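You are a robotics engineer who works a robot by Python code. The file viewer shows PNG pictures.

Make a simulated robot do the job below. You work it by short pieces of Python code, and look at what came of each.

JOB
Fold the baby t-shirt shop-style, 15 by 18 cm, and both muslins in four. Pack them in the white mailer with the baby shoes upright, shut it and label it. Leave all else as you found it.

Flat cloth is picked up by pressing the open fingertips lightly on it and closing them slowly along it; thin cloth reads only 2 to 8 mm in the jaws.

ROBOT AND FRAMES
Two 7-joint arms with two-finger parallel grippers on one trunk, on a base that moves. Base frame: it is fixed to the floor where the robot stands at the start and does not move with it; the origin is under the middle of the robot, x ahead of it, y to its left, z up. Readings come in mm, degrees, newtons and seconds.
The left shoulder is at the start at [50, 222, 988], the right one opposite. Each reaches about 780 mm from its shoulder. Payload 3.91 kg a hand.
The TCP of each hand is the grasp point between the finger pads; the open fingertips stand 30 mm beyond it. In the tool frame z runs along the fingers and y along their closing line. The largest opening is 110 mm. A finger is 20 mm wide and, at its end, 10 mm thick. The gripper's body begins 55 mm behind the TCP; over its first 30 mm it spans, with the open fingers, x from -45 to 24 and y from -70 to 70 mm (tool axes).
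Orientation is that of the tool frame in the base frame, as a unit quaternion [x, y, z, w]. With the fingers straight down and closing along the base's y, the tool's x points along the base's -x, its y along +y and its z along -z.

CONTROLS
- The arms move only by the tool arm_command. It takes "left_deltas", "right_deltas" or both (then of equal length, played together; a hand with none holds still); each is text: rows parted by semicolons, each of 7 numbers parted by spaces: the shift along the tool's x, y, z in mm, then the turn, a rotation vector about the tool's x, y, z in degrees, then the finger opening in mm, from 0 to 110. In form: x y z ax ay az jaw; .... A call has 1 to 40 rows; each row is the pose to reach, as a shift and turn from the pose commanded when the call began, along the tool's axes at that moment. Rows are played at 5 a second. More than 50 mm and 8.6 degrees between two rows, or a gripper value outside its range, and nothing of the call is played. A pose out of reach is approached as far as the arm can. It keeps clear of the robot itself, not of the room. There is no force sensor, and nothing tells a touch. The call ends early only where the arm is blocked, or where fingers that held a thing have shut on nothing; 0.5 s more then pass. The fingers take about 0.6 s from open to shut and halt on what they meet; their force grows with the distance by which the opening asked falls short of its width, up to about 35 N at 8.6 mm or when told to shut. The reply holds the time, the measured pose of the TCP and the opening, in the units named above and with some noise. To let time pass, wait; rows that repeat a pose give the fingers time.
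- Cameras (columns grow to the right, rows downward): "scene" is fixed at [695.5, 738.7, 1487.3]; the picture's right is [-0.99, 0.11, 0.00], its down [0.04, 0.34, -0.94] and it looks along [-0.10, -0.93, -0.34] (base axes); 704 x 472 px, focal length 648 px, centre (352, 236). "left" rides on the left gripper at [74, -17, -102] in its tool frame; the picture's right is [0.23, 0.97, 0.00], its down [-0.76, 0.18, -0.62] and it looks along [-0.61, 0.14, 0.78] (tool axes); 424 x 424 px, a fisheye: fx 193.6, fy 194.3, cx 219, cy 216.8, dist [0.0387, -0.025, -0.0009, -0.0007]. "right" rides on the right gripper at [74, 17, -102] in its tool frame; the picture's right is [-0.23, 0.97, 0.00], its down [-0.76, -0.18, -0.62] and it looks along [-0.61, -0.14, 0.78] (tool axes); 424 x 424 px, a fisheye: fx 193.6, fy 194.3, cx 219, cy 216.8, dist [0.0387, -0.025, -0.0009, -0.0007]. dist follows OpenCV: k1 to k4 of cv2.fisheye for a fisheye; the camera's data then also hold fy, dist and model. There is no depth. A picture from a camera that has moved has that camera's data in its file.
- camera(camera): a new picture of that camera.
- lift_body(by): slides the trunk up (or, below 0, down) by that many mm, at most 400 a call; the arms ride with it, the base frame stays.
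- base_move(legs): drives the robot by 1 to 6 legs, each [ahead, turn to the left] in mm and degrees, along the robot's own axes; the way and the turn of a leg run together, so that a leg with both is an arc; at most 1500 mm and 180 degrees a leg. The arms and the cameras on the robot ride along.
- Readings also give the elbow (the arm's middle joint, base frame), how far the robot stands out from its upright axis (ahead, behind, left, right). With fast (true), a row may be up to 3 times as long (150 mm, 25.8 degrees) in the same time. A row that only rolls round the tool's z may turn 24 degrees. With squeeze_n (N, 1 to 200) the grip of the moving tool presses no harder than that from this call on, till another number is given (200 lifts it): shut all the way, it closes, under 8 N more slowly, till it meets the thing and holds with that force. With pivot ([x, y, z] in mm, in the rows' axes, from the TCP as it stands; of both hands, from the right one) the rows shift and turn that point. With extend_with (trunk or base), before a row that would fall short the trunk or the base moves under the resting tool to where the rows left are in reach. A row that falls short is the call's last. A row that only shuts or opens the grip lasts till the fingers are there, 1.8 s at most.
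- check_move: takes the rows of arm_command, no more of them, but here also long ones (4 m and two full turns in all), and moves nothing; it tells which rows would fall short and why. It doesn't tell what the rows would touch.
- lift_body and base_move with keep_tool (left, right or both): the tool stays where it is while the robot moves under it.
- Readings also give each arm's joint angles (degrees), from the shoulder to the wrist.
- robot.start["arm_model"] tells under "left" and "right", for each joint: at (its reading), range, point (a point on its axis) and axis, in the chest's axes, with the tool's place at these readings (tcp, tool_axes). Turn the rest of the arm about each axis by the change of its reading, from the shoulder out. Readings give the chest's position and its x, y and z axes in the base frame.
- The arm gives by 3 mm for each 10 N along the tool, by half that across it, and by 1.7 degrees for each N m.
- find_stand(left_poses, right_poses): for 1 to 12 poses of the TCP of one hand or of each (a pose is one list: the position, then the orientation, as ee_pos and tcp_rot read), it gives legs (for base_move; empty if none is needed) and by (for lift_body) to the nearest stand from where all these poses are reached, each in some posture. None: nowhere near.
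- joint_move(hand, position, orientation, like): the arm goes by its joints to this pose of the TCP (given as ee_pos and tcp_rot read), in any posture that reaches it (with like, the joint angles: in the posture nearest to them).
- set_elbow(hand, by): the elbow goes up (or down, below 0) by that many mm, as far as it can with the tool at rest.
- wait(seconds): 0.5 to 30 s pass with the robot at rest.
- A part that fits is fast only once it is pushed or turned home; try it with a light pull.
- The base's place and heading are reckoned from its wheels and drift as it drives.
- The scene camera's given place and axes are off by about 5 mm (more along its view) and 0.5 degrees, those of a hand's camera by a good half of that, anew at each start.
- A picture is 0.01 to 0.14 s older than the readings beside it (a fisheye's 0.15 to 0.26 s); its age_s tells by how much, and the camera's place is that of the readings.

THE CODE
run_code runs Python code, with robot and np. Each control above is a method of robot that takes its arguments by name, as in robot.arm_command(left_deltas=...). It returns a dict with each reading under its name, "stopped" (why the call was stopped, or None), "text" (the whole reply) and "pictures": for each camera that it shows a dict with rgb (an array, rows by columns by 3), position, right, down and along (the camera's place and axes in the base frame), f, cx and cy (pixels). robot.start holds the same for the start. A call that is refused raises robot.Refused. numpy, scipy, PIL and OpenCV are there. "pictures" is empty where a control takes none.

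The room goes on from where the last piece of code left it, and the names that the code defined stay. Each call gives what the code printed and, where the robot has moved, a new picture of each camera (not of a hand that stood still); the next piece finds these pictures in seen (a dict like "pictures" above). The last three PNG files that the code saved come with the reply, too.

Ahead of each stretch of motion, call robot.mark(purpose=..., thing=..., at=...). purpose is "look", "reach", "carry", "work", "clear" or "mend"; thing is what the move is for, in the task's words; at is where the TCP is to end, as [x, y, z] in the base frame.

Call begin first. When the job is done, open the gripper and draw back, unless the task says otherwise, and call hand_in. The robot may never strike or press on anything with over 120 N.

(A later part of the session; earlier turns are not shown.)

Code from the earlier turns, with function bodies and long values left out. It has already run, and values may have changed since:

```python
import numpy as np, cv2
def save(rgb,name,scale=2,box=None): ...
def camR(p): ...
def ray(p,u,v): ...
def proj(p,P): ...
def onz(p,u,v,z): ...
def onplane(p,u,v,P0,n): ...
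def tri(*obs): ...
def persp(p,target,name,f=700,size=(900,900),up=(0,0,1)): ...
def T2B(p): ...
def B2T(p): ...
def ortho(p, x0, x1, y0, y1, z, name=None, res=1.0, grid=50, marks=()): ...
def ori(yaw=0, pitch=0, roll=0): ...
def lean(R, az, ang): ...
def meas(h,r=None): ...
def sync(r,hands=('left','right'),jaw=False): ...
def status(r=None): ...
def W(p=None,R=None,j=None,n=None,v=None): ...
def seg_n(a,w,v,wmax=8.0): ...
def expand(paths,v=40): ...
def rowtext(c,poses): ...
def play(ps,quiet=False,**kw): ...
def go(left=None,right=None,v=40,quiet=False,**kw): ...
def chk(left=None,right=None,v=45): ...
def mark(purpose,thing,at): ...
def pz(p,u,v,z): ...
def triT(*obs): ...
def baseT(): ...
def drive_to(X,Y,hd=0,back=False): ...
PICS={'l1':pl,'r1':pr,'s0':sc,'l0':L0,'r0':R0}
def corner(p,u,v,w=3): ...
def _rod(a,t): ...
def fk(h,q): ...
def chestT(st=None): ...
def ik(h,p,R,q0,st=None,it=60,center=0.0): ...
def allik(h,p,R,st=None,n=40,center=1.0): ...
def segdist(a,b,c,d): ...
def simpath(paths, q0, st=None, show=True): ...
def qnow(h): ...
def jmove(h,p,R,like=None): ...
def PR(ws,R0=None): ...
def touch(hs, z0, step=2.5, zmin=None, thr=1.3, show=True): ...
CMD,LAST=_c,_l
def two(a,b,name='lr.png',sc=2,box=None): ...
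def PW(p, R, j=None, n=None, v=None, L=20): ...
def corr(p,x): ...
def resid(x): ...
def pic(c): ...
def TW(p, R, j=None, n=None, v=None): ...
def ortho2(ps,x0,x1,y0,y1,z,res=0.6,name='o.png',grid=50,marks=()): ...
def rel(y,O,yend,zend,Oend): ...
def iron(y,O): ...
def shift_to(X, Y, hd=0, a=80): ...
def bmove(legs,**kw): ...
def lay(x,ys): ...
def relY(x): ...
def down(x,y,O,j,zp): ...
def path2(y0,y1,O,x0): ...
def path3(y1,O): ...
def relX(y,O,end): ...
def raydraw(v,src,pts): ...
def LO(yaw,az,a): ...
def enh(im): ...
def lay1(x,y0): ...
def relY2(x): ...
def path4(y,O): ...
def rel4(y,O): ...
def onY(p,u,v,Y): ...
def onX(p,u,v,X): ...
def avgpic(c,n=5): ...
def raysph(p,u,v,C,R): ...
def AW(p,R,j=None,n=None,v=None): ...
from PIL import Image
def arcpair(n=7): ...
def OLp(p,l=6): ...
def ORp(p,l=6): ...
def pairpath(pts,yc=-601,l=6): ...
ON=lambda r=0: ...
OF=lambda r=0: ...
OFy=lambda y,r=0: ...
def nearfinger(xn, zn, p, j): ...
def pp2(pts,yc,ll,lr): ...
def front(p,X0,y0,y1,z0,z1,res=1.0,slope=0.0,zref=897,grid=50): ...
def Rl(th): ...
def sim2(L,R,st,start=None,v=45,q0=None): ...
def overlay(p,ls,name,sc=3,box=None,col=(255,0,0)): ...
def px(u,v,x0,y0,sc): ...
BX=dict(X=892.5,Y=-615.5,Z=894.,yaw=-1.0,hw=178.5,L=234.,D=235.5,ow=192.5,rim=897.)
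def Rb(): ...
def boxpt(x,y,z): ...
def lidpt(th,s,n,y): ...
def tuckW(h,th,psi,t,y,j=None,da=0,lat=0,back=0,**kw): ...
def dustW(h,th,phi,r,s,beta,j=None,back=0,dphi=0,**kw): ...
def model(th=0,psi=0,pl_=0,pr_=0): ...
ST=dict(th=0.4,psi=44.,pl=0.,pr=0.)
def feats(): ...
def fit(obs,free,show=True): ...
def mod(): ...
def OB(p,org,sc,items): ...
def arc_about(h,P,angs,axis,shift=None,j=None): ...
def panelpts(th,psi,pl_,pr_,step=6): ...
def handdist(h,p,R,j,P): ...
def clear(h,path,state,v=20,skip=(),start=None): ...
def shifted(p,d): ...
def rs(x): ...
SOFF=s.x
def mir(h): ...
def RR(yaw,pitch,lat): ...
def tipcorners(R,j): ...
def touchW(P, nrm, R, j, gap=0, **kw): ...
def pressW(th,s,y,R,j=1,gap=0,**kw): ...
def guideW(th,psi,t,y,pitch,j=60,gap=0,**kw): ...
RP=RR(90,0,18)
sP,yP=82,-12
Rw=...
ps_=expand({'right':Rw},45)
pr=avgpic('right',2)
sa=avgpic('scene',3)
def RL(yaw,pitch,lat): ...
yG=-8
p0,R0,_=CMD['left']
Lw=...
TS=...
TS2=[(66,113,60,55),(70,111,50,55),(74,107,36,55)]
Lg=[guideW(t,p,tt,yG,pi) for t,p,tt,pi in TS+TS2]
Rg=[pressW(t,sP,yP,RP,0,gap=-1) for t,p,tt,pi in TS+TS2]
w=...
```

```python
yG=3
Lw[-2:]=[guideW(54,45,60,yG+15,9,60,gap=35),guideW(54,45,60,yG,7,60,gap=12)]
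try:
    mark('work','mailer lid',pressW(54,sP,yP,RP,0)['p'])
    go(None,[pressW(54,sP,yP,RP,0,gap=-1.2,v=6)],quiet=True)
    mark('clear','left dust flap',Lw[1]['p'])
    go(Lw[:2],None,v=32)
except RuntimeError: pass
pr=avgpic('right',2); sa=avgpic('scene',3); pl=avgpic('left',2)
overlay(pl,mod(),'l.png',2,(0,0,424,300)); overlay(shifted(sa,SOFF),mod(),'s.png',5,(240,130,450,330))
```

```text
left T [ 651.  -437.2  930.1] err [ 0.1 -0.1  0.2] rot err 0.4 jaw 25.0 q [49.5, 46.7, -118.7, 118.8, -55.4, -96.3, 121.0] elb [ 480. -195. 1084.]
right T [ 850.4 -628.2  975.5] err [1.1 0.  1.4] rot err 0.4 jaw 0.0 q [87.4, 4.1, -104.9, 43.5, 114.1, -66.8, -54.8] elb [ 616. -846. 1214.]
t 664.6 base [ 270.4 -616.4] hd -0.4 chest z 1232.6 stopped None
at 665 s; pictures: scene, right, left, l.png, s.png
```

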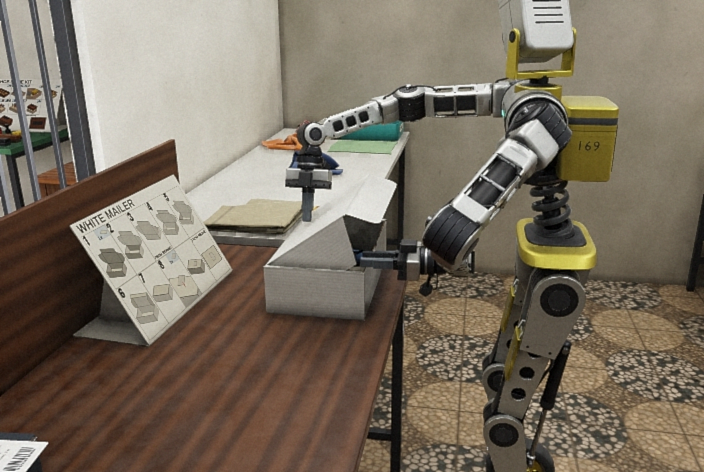

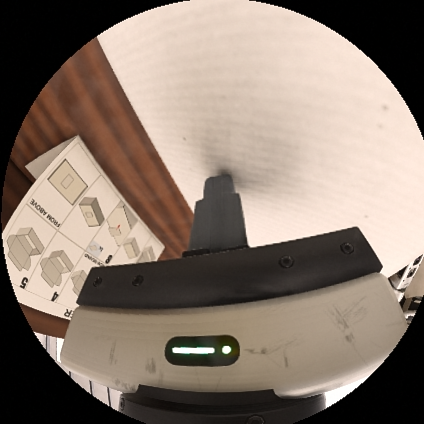

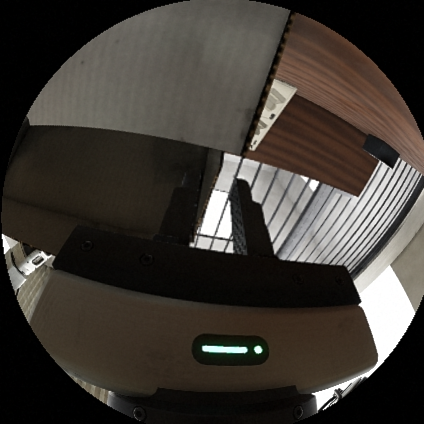

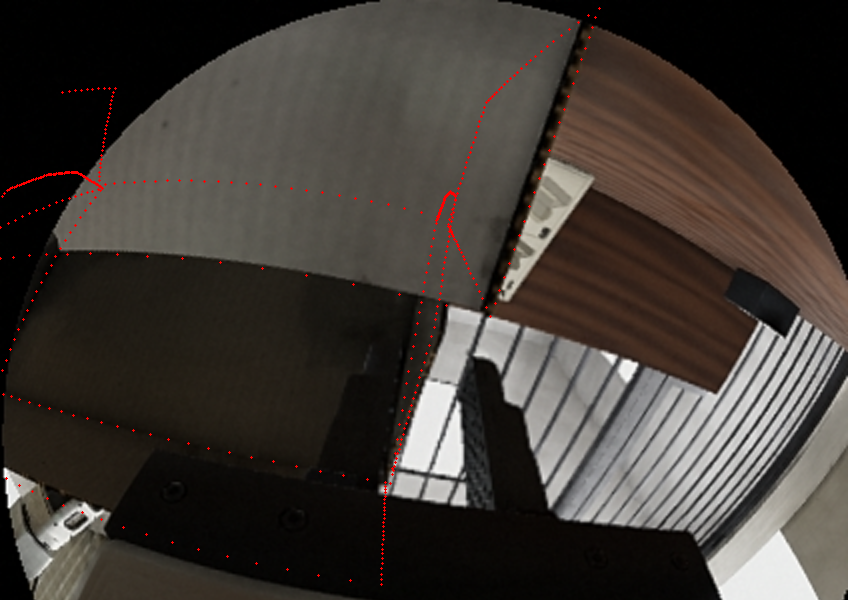

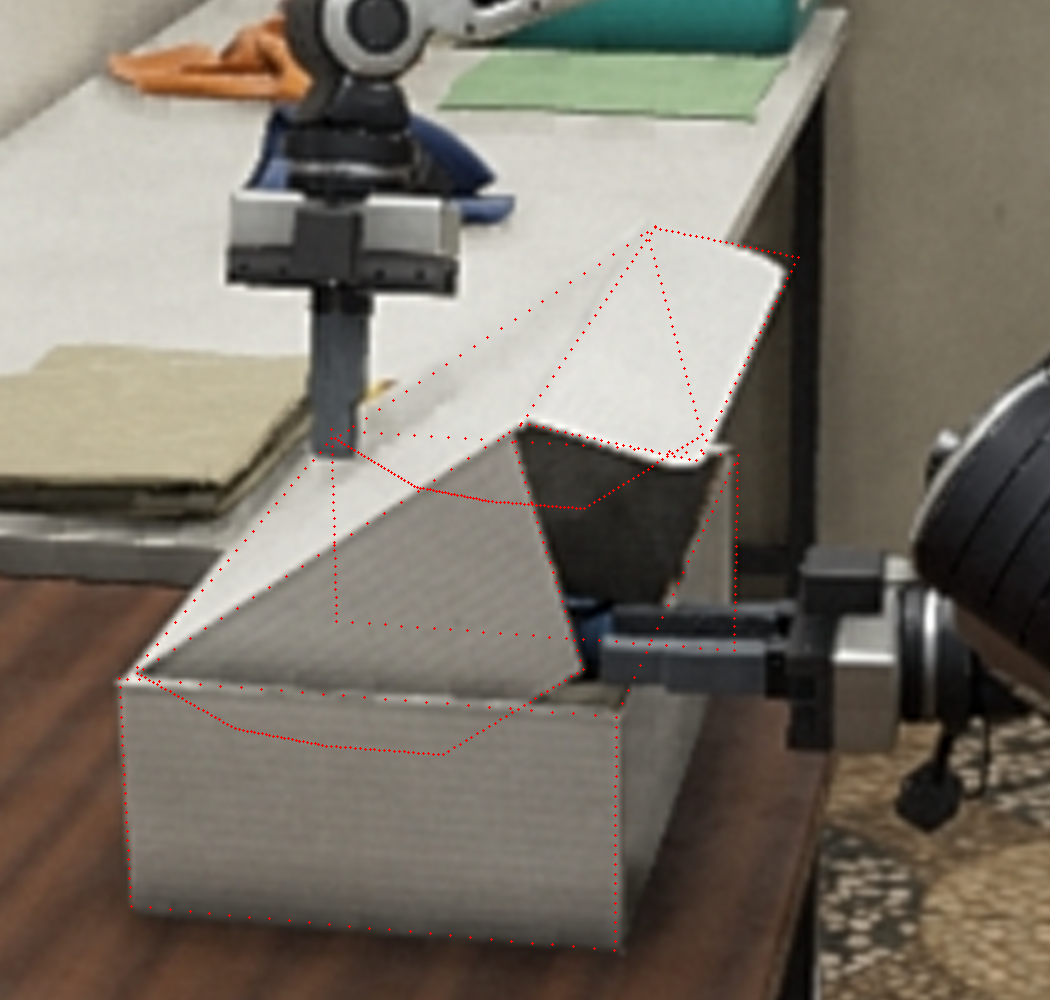

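```python
Lg=[guideW(t,p,tt,yG,pi) for t,p,tt,pi in TS]; Rg=[pressW(t,sP,yP,RP,0,gap=-1.5) for t,p,tt,pi in TS]
try:
    mark('reach','tuck flap',Lg[0]['p'])
    go(Lw[2:],None,v=45,quiet=True)
    mark('work','tuck flap',Lg[-1]['p'])
    go(Lg[:5],Rg[:5],v=14)
except RuntimeError: pass
pr=avgpic('right',2); sa=avgpic('scene',3); pl=avgpic('left',2); ST.update(th=57,psi=85,pl=90,pr=90)
overlay(pl,mod(),'l.png',2,(0,0,424,300)); overlay(shifted(sa,SOFF),mod(),'s.png',5,(240,130,450,330))
```

```text
left T [ 644.5 -610.1  994.3] err [-1.5 -0.1  0.4] rot err 0.2 jaw 59.7 q [97.0, 12.6, -113.6, 123.7, 50.4, -82.9, 119.0] elb [ 614. -353. 1260.]
right T [ 847.  -628.   970.8] err [0.3 0.2 0.5] rot err 0.3 jaw 0.0 q [87.8, 4.4, -106.7, 44.7, 115.5, -65.5, -54.5] elb [ 615. -848. 1215.]
t 670.1 base [ 270.4 -616.4] hd -0.4 chest z 1231.9 stopped None
at 670 s; pictures: scene, right, left, l.png, s.png
```

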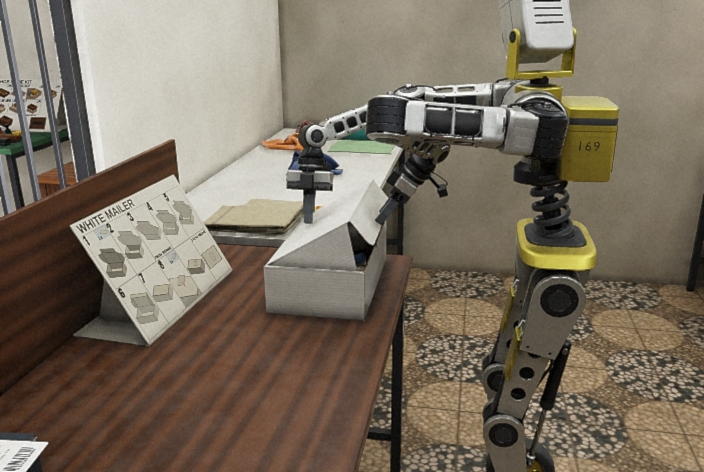

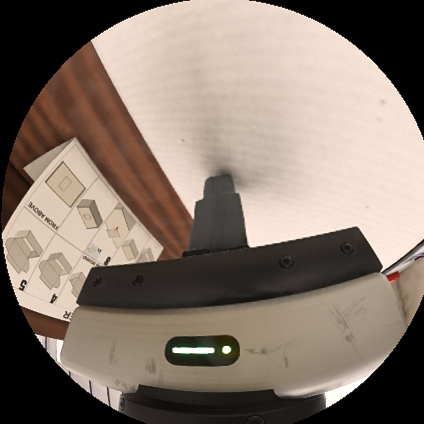

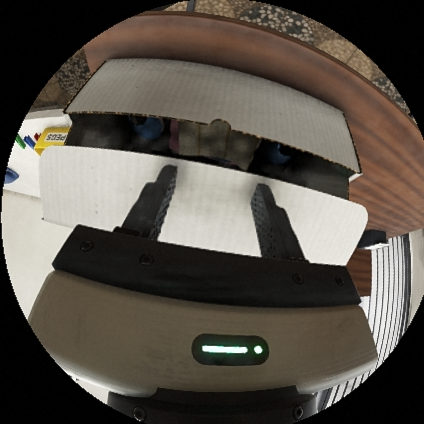

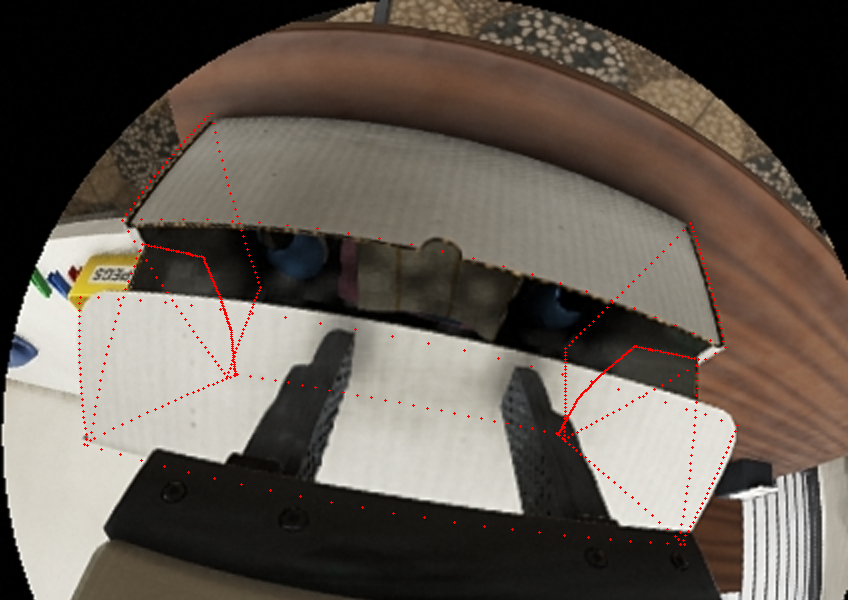

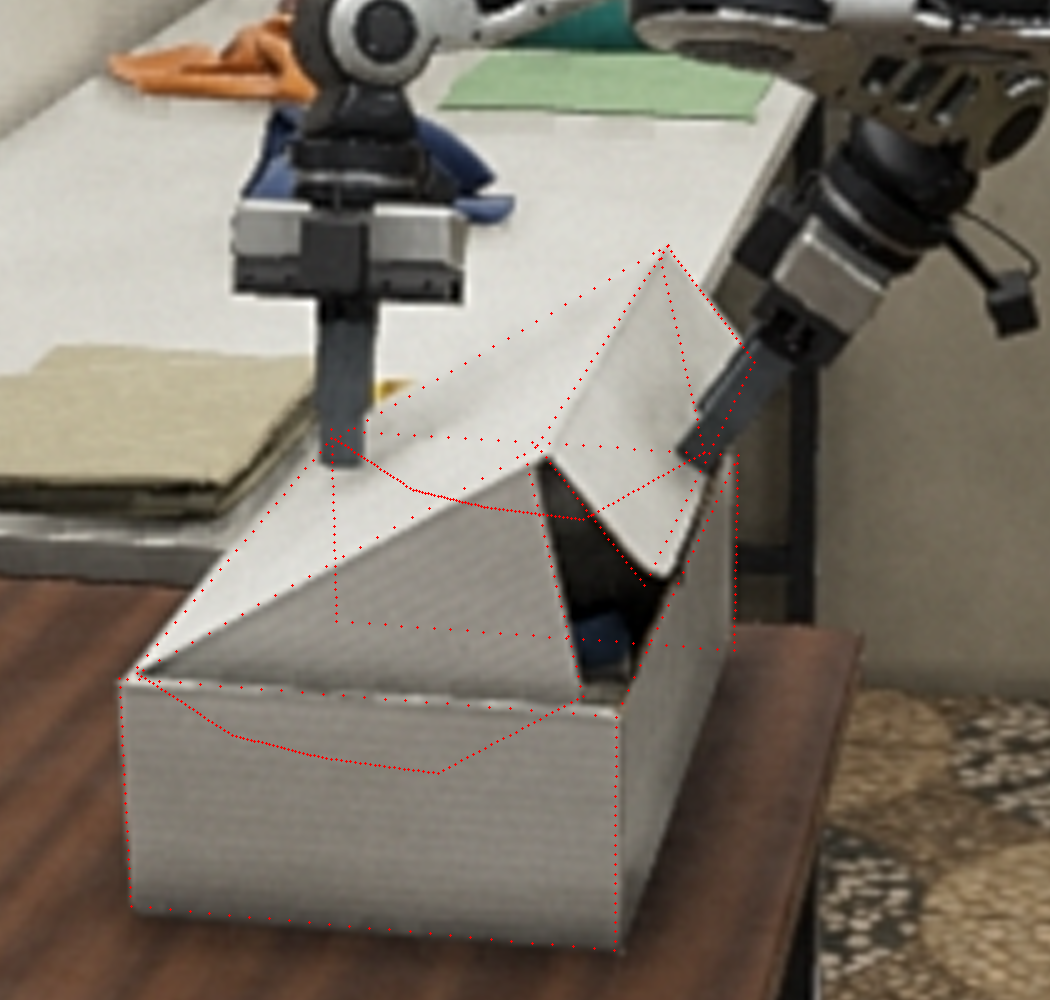

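```python
TSb=[(59,94,60,42),(60.5,103,60,49),(62.5,111,60,55)]
Lg=[guideW(t,p,tt,yG,pi) for t,p,tt,pi in TSb]; Rg=[pressW(t,sP,yP,RP,0,gap=-2.2) for t,p,tt,pi in TSb]
try: go(Lg,Rg,v=9)
except RuntimeError: pass
sa=avgpic('scene',3); pl=avgpic('left',2); ST.update(th=62.5,psi=111)
overlay(pl,mod(),'l.png',2.5,(0,0,424,300)); overlay(shifted(sa,SOFF),mod(),'s.png',6,(250,170,430,330))
```

```text
left T [ 656.9 -610.6  951.1] err [-2.8 -0.4 -0.5] rot err 0.1 jaw 59.8 q [89.9, 3.4, -128.2, 120.2, 24.6, -93.7, 134.5] elb [ 618. -398. 1220.]
right T [ 844.1 -628.1  965.6] err [1.6 0.  2.7] rot err 0.7 jaw 0.0 q [87.4, 5.4, -106.9, 46.8, 114.7, -64.0, -53.5] elb [ 616. -853. 1213.]
t 671.7 base [ 270.4 -616.4] hd -0.4 chest z 1232.7 stopped None
at 672 s; pictures: scene, right, left, l.png, s.png
```

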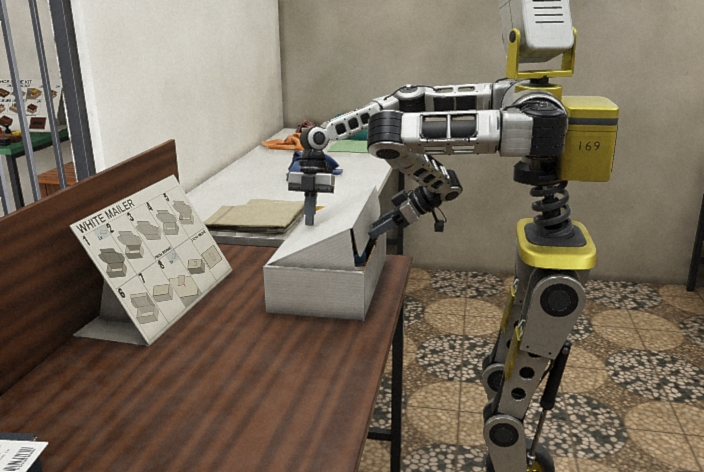

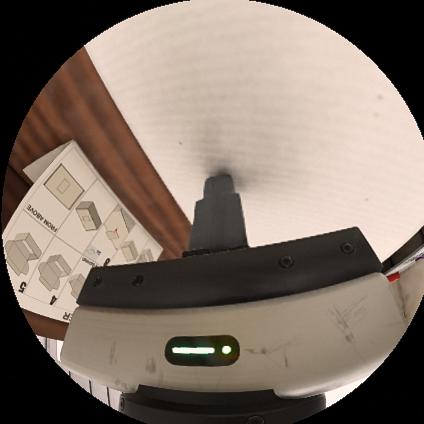

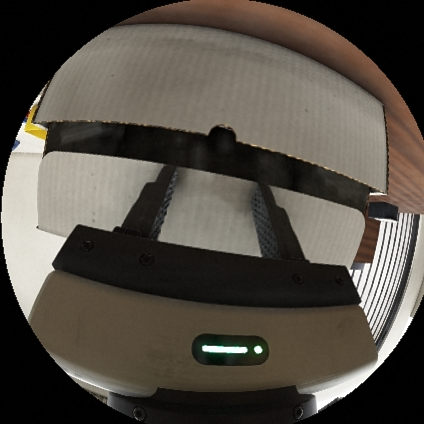

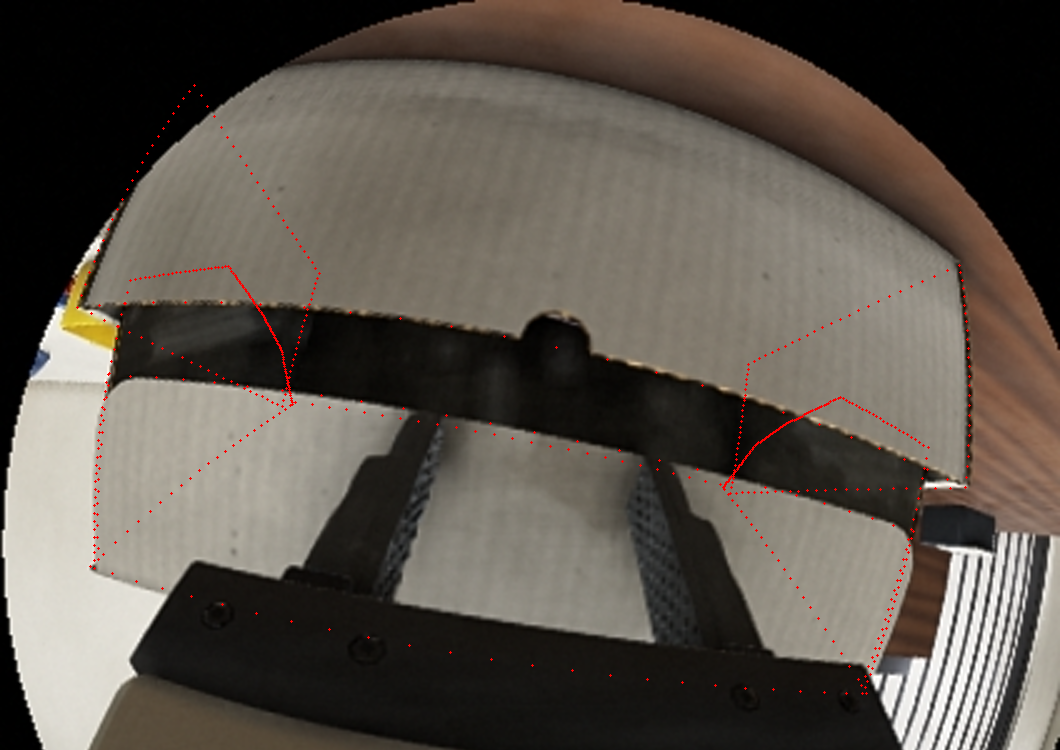

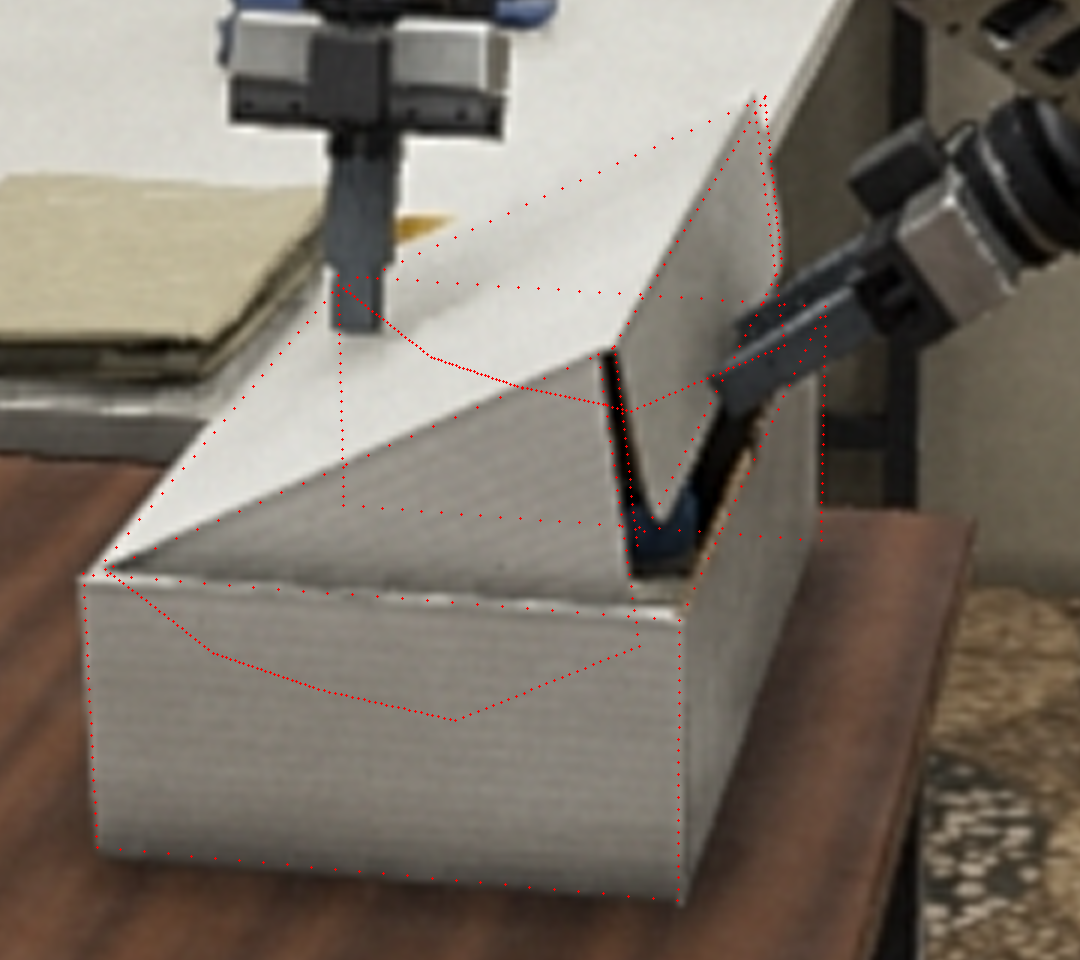

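```python
TSc=[(65.5,112,60,46),(68.5,111,60,37),(72,109,57.5,28)]
Lg=[guideW(t,p,tt,yG,pi) for t,p,tt,pi in TSc]; Rg=[pressW(t,sP,yP,RP,0,gap=-3.6) for t,p,tt,pi in TSc]
BX['rim']=897.
for (t,p,tt,pi),w in zip(TSc,Lg):
    PP=panelpts(t,p,90,90); print(t,{n:{k:round(float(v_)) for k,v_ in handdist('left',w['p'],w['R'],60,PP[n]).items()} for n in ('box','tuck','lid')})
c=chk(Lg,Rg,v=9)
if 'every row' in c['text']:
    try: go(Lg,Rg,v=9)
    except RuntimeError: pass
    sa=avgpic('scene',3); pl=avgpic('left',2); ST.update(th=72,psi=109)
    overlay(pl,mod(),'l.png',2.5,(0,0,424,300)); overlay(shifted(sa,SOFF),mod(),'s.png',6,(250,170,430,330))
```

```text
65.5 {'box': {'fing': 20, 'body': 96, 'cam': 126, 'wrist': 155}, 'tuck': {'fing': 3, 'body': 48, 'cam': 108, 'wrist': 106}, 'lid': {'fing': 46, 'body': 48, 'cam': 108, 'wrist': 106}}
68.5 {'box': {'fing': 11, 'body': 94, 'cam': 125, 'wrist': 154}, 'tuck': {'fing': 3, 'body': 38, 'cam': 97, 'wrist': 98}, 'lid': {'fing': 38, 'body': 38, 'cam': 97, 'wrist': 98}}
72 {'box': {'fing': 5, 'body': 90, 'cam': 121, 'wrist': 150}, 'tuck': {'fing': 2, 'body': 34, 'cam': 87, 'wrist': 94}, 'lid': {'fing': 27, 'body': 34, 'cam': 87, 'wrist': 94}}
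check(6 rows): every row is in reach
left T [ 657.5 -610.2  929.8] err [-2.4  0.  -0.8] rot err 0.1 jaw 59.8 q [91.8, 11.5, -119.3, 114.0, 50.5, -72.6, 115.1] elb [ 616. -358. 1232.]
right T [ 838.3 -628.   951.2] err [1.4 0.1 2.2] rot err 0.5 jaw 0.0 q [86.2, 5.9, -107.3, 48.3, 113.7, -62.4, -52.7] elb [ 614. -856. 1207.]
t 673.3 base [ 270.4 -616.4] hd -0.4 chest z 1232.5 stopped None
at 673 s; pictures: scene, right, left, l.png, s.png
```

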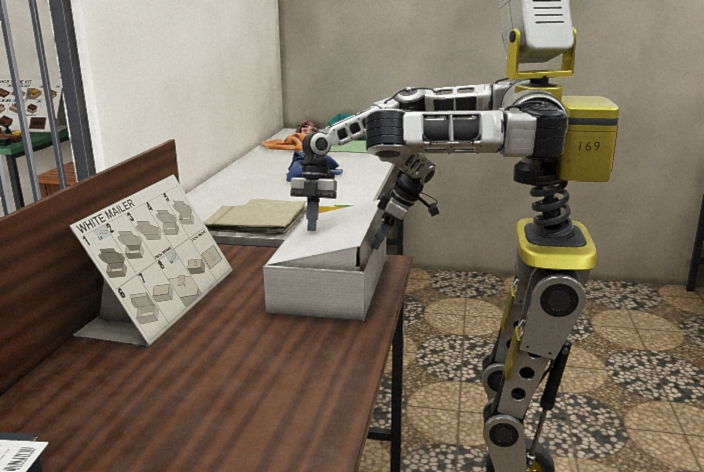

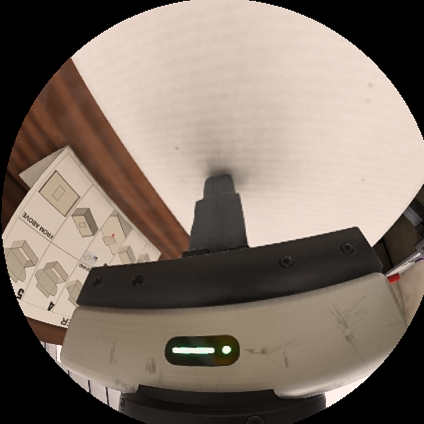

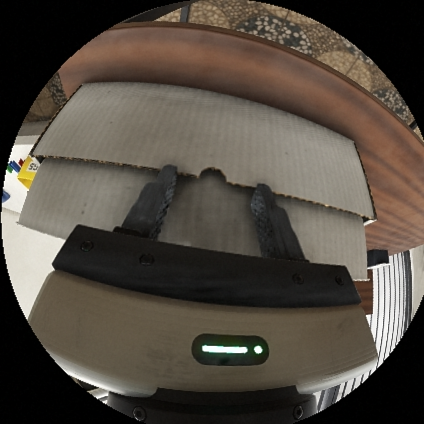

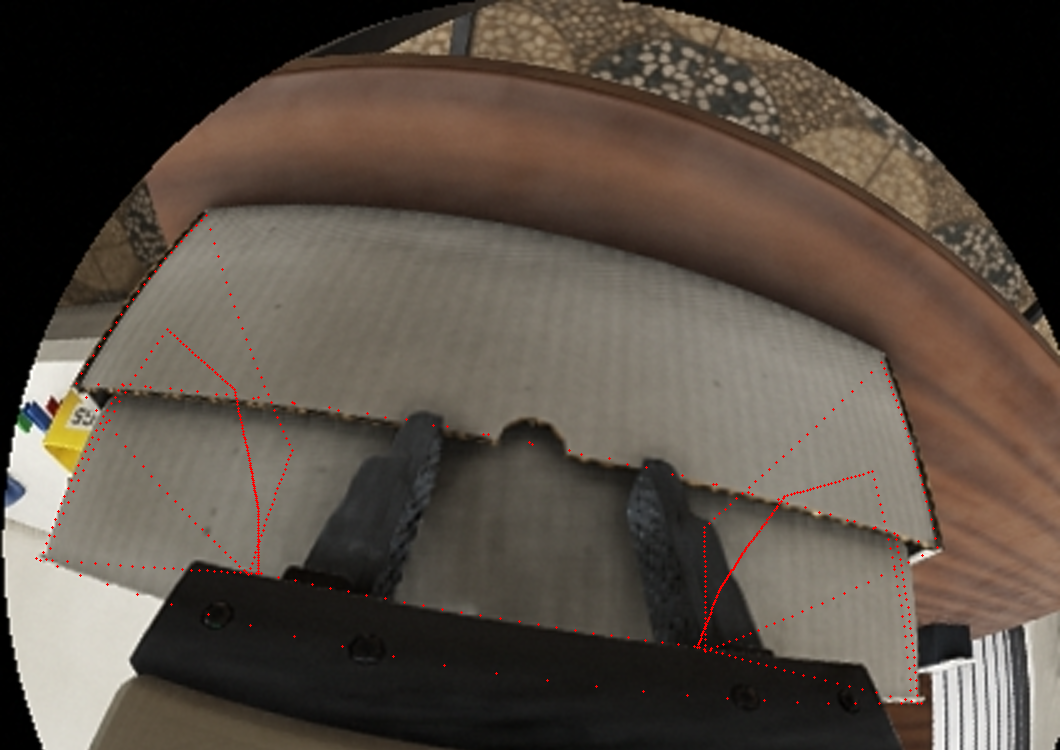

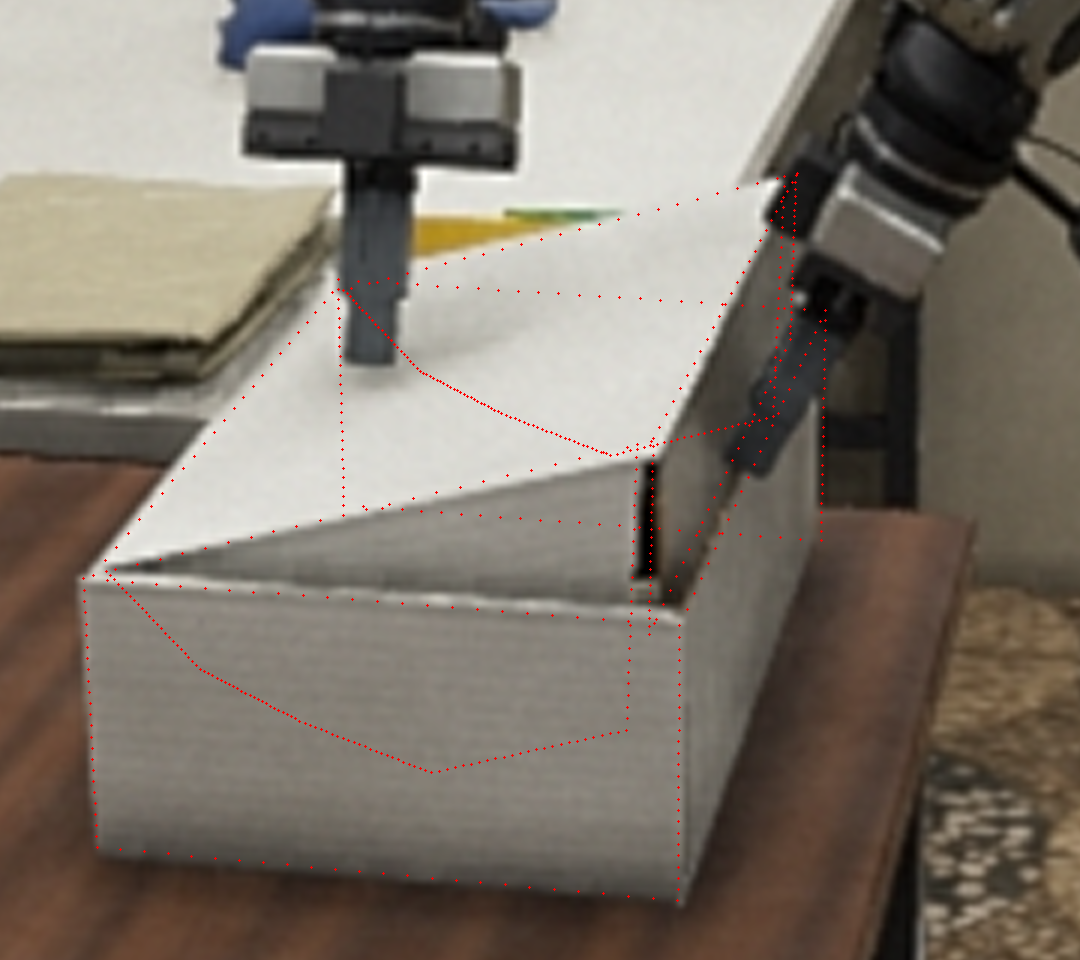

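```python
p0,R0,_=CMD['left']
RV=Rb()*ori(0,6)
Lg=[W(p0+np.array([-10,0,0.]),R0),W(p0+np.array([-22,0,8.]),R0),AW(boxpt(-250,yG,945),Rb()*ori(0,18)),AW(boxpt(-228,yG,945),Rb()*ori(0,10)),AW(boxpt(-212,yG,918),RV)]
Rg=[pressW(t,sP,yP,RP,0,gap=-4) for t in (73,76,81,86,89.5)]
mark('work','mailer lid',Rg[-1]['p'])
c=chk(Lg,Rg,v=20)
if 'every row' in c['text']:
    try: go(Lg,Rg,v=20)
    except RuntimeError: pass
    sa=avgpic('scene',3); pl=avgpic('left',2); ST.update(th=90,psi=90)
    overlay(pl,mod(),'l.png',2.5,(0,0,424,300)); overlay(shifted(sa,SOFF),[],'s.png',6,(250,170,430,330))
```

```text
check(8 rows): every row is in reach
left T [ 690.4 -611.4  947.7] err [-0.3 -0.7 -0.1] rot err 0.2 jaw 59.8 q [91.2, 14.2, -109.8, 96.0, 83.0, -69.6, 83.3] elb [ 614. -345. 1233.]
right T [ 826.6 -628.2  929.2] err [ 3.1 -0.4  5.4] rot err 0.9 jaw 0.0 q [84.3, 7.5, -108.1, 52.4, 111.2, -58.8, -50.3] elb [ 613. -865. 1198.]
t 675.4 base [ 270.4 -616.4] hd -0.4 chest z 1233.7 stopped None
at 675 s; pictures: scene, right, left, l.png, s.png
```

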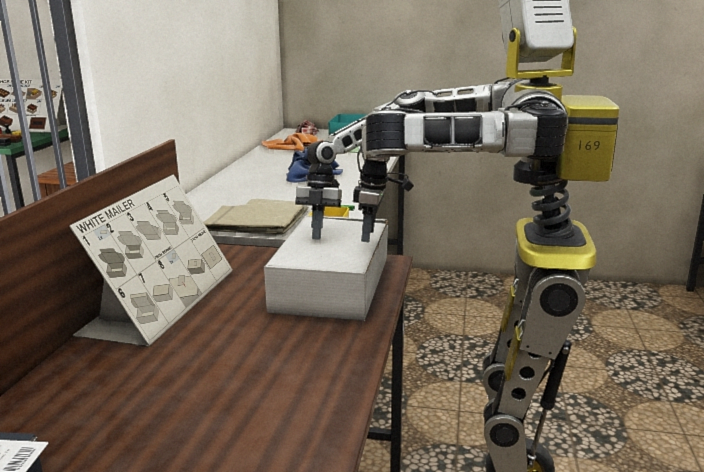

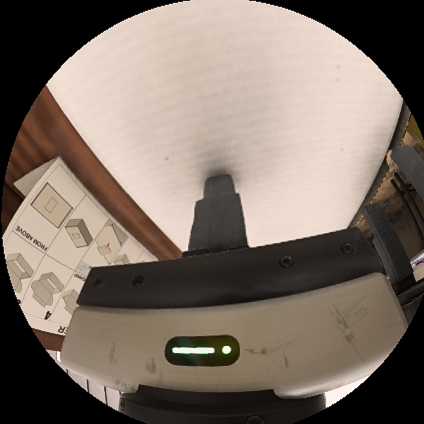

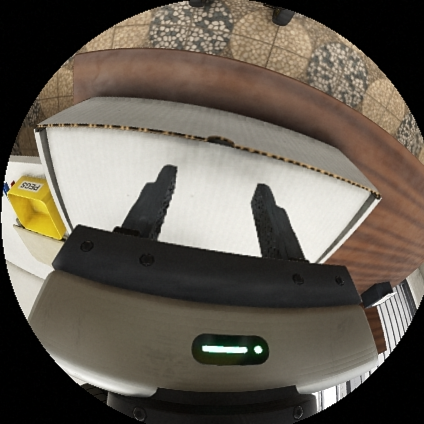

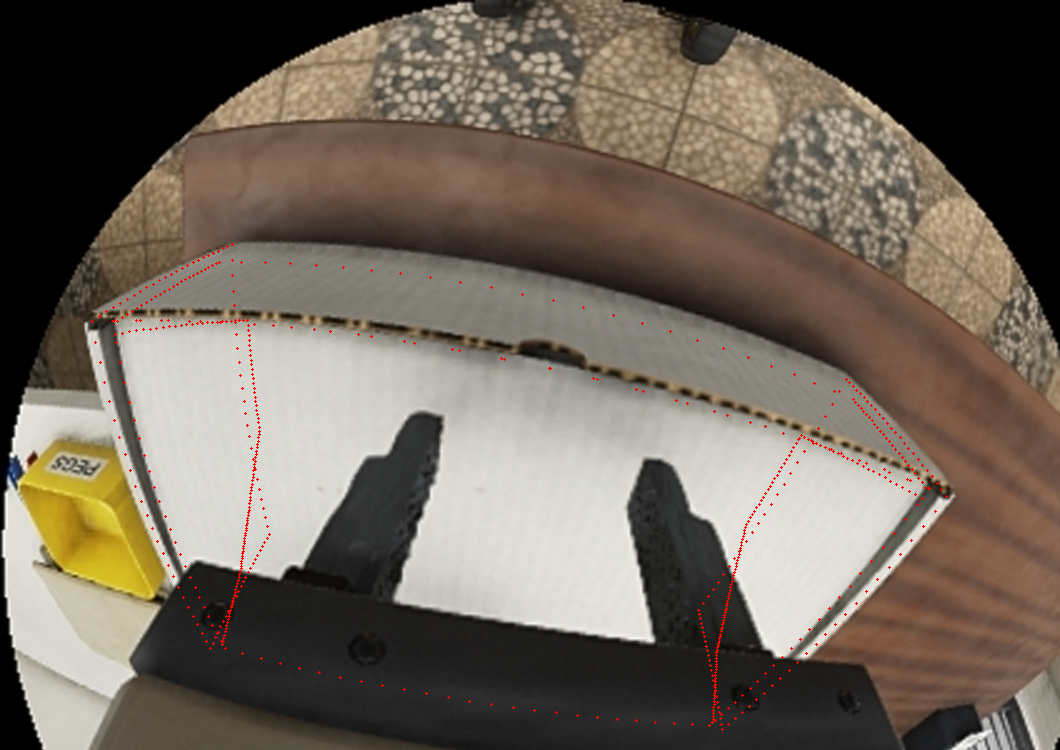

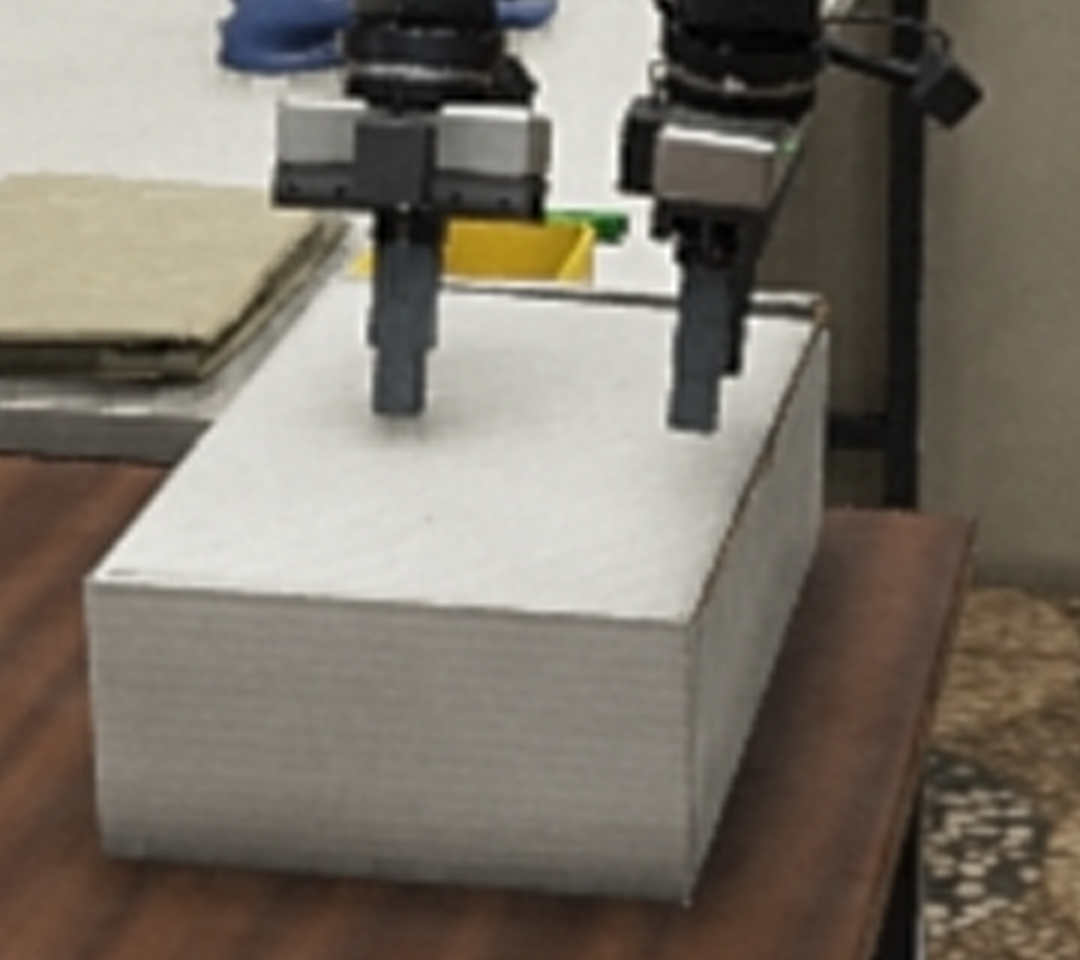

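```python
p0,R0,_=CMD['right']
mark('clear','mailer lid',p0+np.array([-10,-15,45]))
go(None,[W(p0+np.array([1,0,12.]),R0,v=7),W(p0+np.array([-10,-15,45.]),R0)],v=25)
sa=avgpic('scene',4); pl=avgpic('left',2); pr=avgpic('right',2)
overlay(pl,[],'l.png',2.5,(0,0,424,300)); overlay(shifted(sa,SOFF),[],'s.png',6,(250,170,430,330))
```

```text
left T [ 691.1 -610.9  947.4] err [ 0.4 -0.1 -0.4] rot err 0.2 jaw 59.8 q [91.2, 14.3, -109.9, 96.0, 82.8, -69.6, 83.3] elb [ 614. -345. 1233.]
right T [ 814.2 -642.7  969.3] err [0.7 0.1 0.5] rot err 0.3 jaw 0.0 q [90.2, 13.0, -108.8, 62.5, 112.4, -60.5, -46.2] elb [ 612. -893. 1229.]
t 676.8 base [ 270.4 -616.4] hd -0.4 chest z 1234.1 stopped None
at 677 s; pictures: scene, right, l.png, s.png
```

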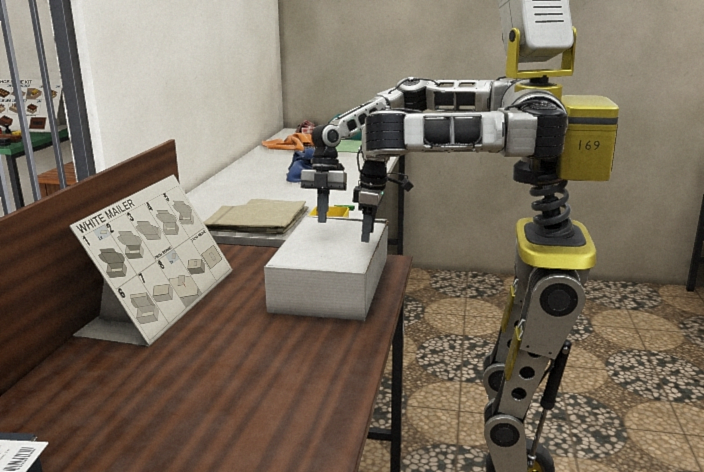

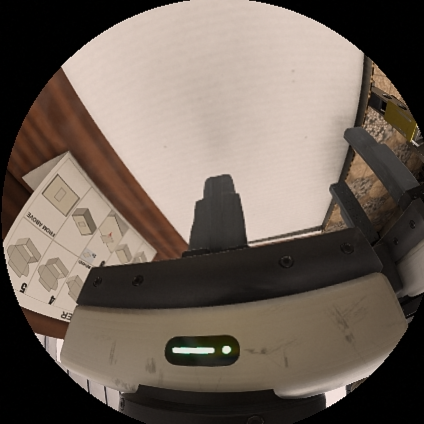

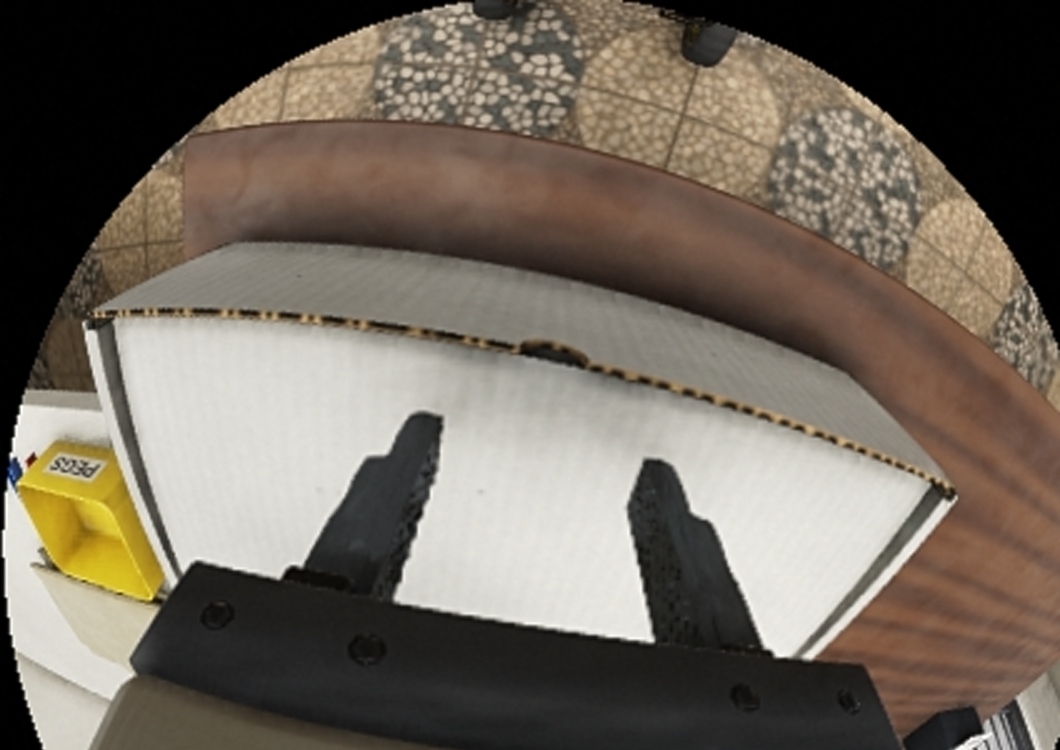

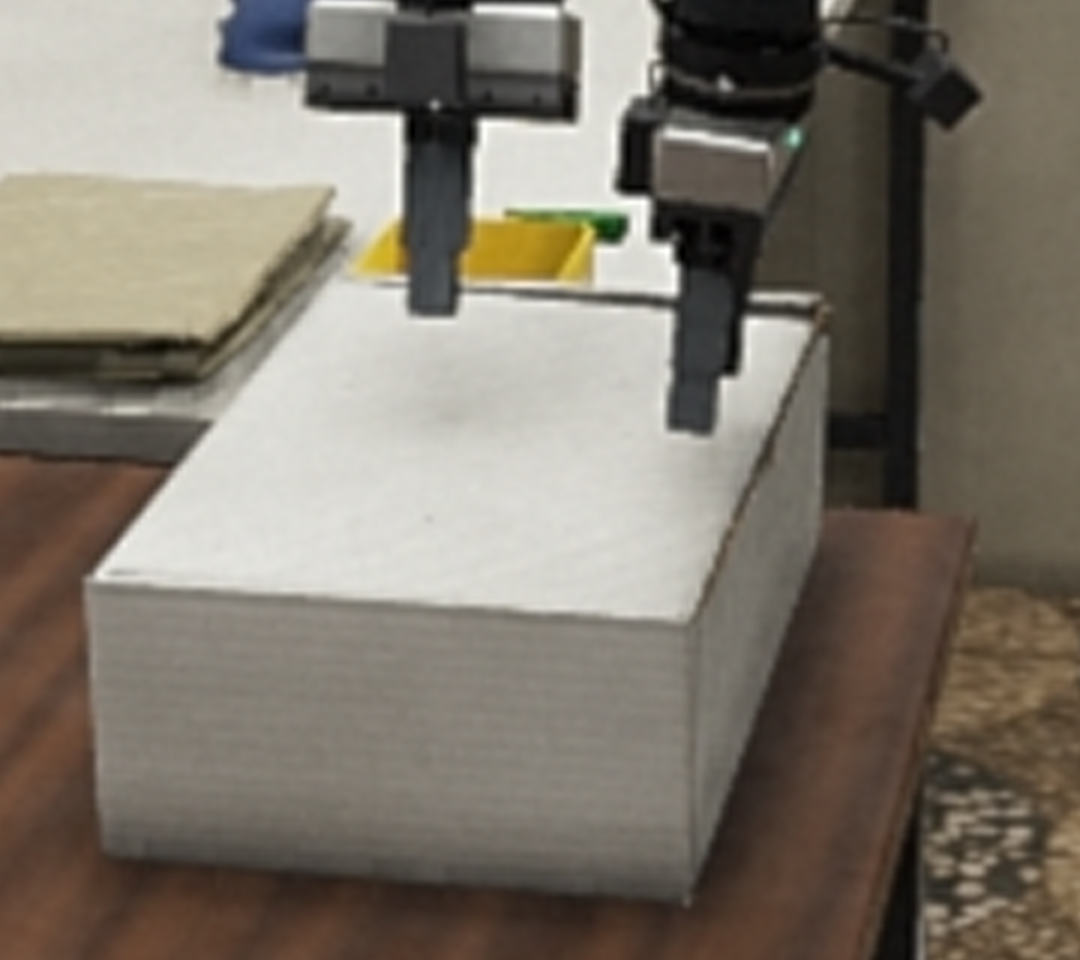

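```python
pr=avgpic('right',8); PICS['r50']=pr; PICS['s50']=sa
a=persp(pr,T2B([1115,-620,850]),'c.png',f=1300,size=(1000,800))
ims=[]
for k in ('l13','l14','l17'):
    p=PICS[k]; print(k,B2T(p['position']).round(0)); ims.append(persp(p,T2B([1130,230,860]),None,f=1100,size=(560,560))['rgb'])
Image.fromarray(np.hstack(ims)).save('h.png')
sa8=avgpic('scene',8); save(sa8['rgb'],'s.png',10,box=(0,410,90,472))
```

```text
l13 [923. -33. 992.]
l14 [ 687.  -23. 1215.]
l17 [ 728.  129. 1084.]
at 677 s; pictures: c.png, h.png, s.png
```

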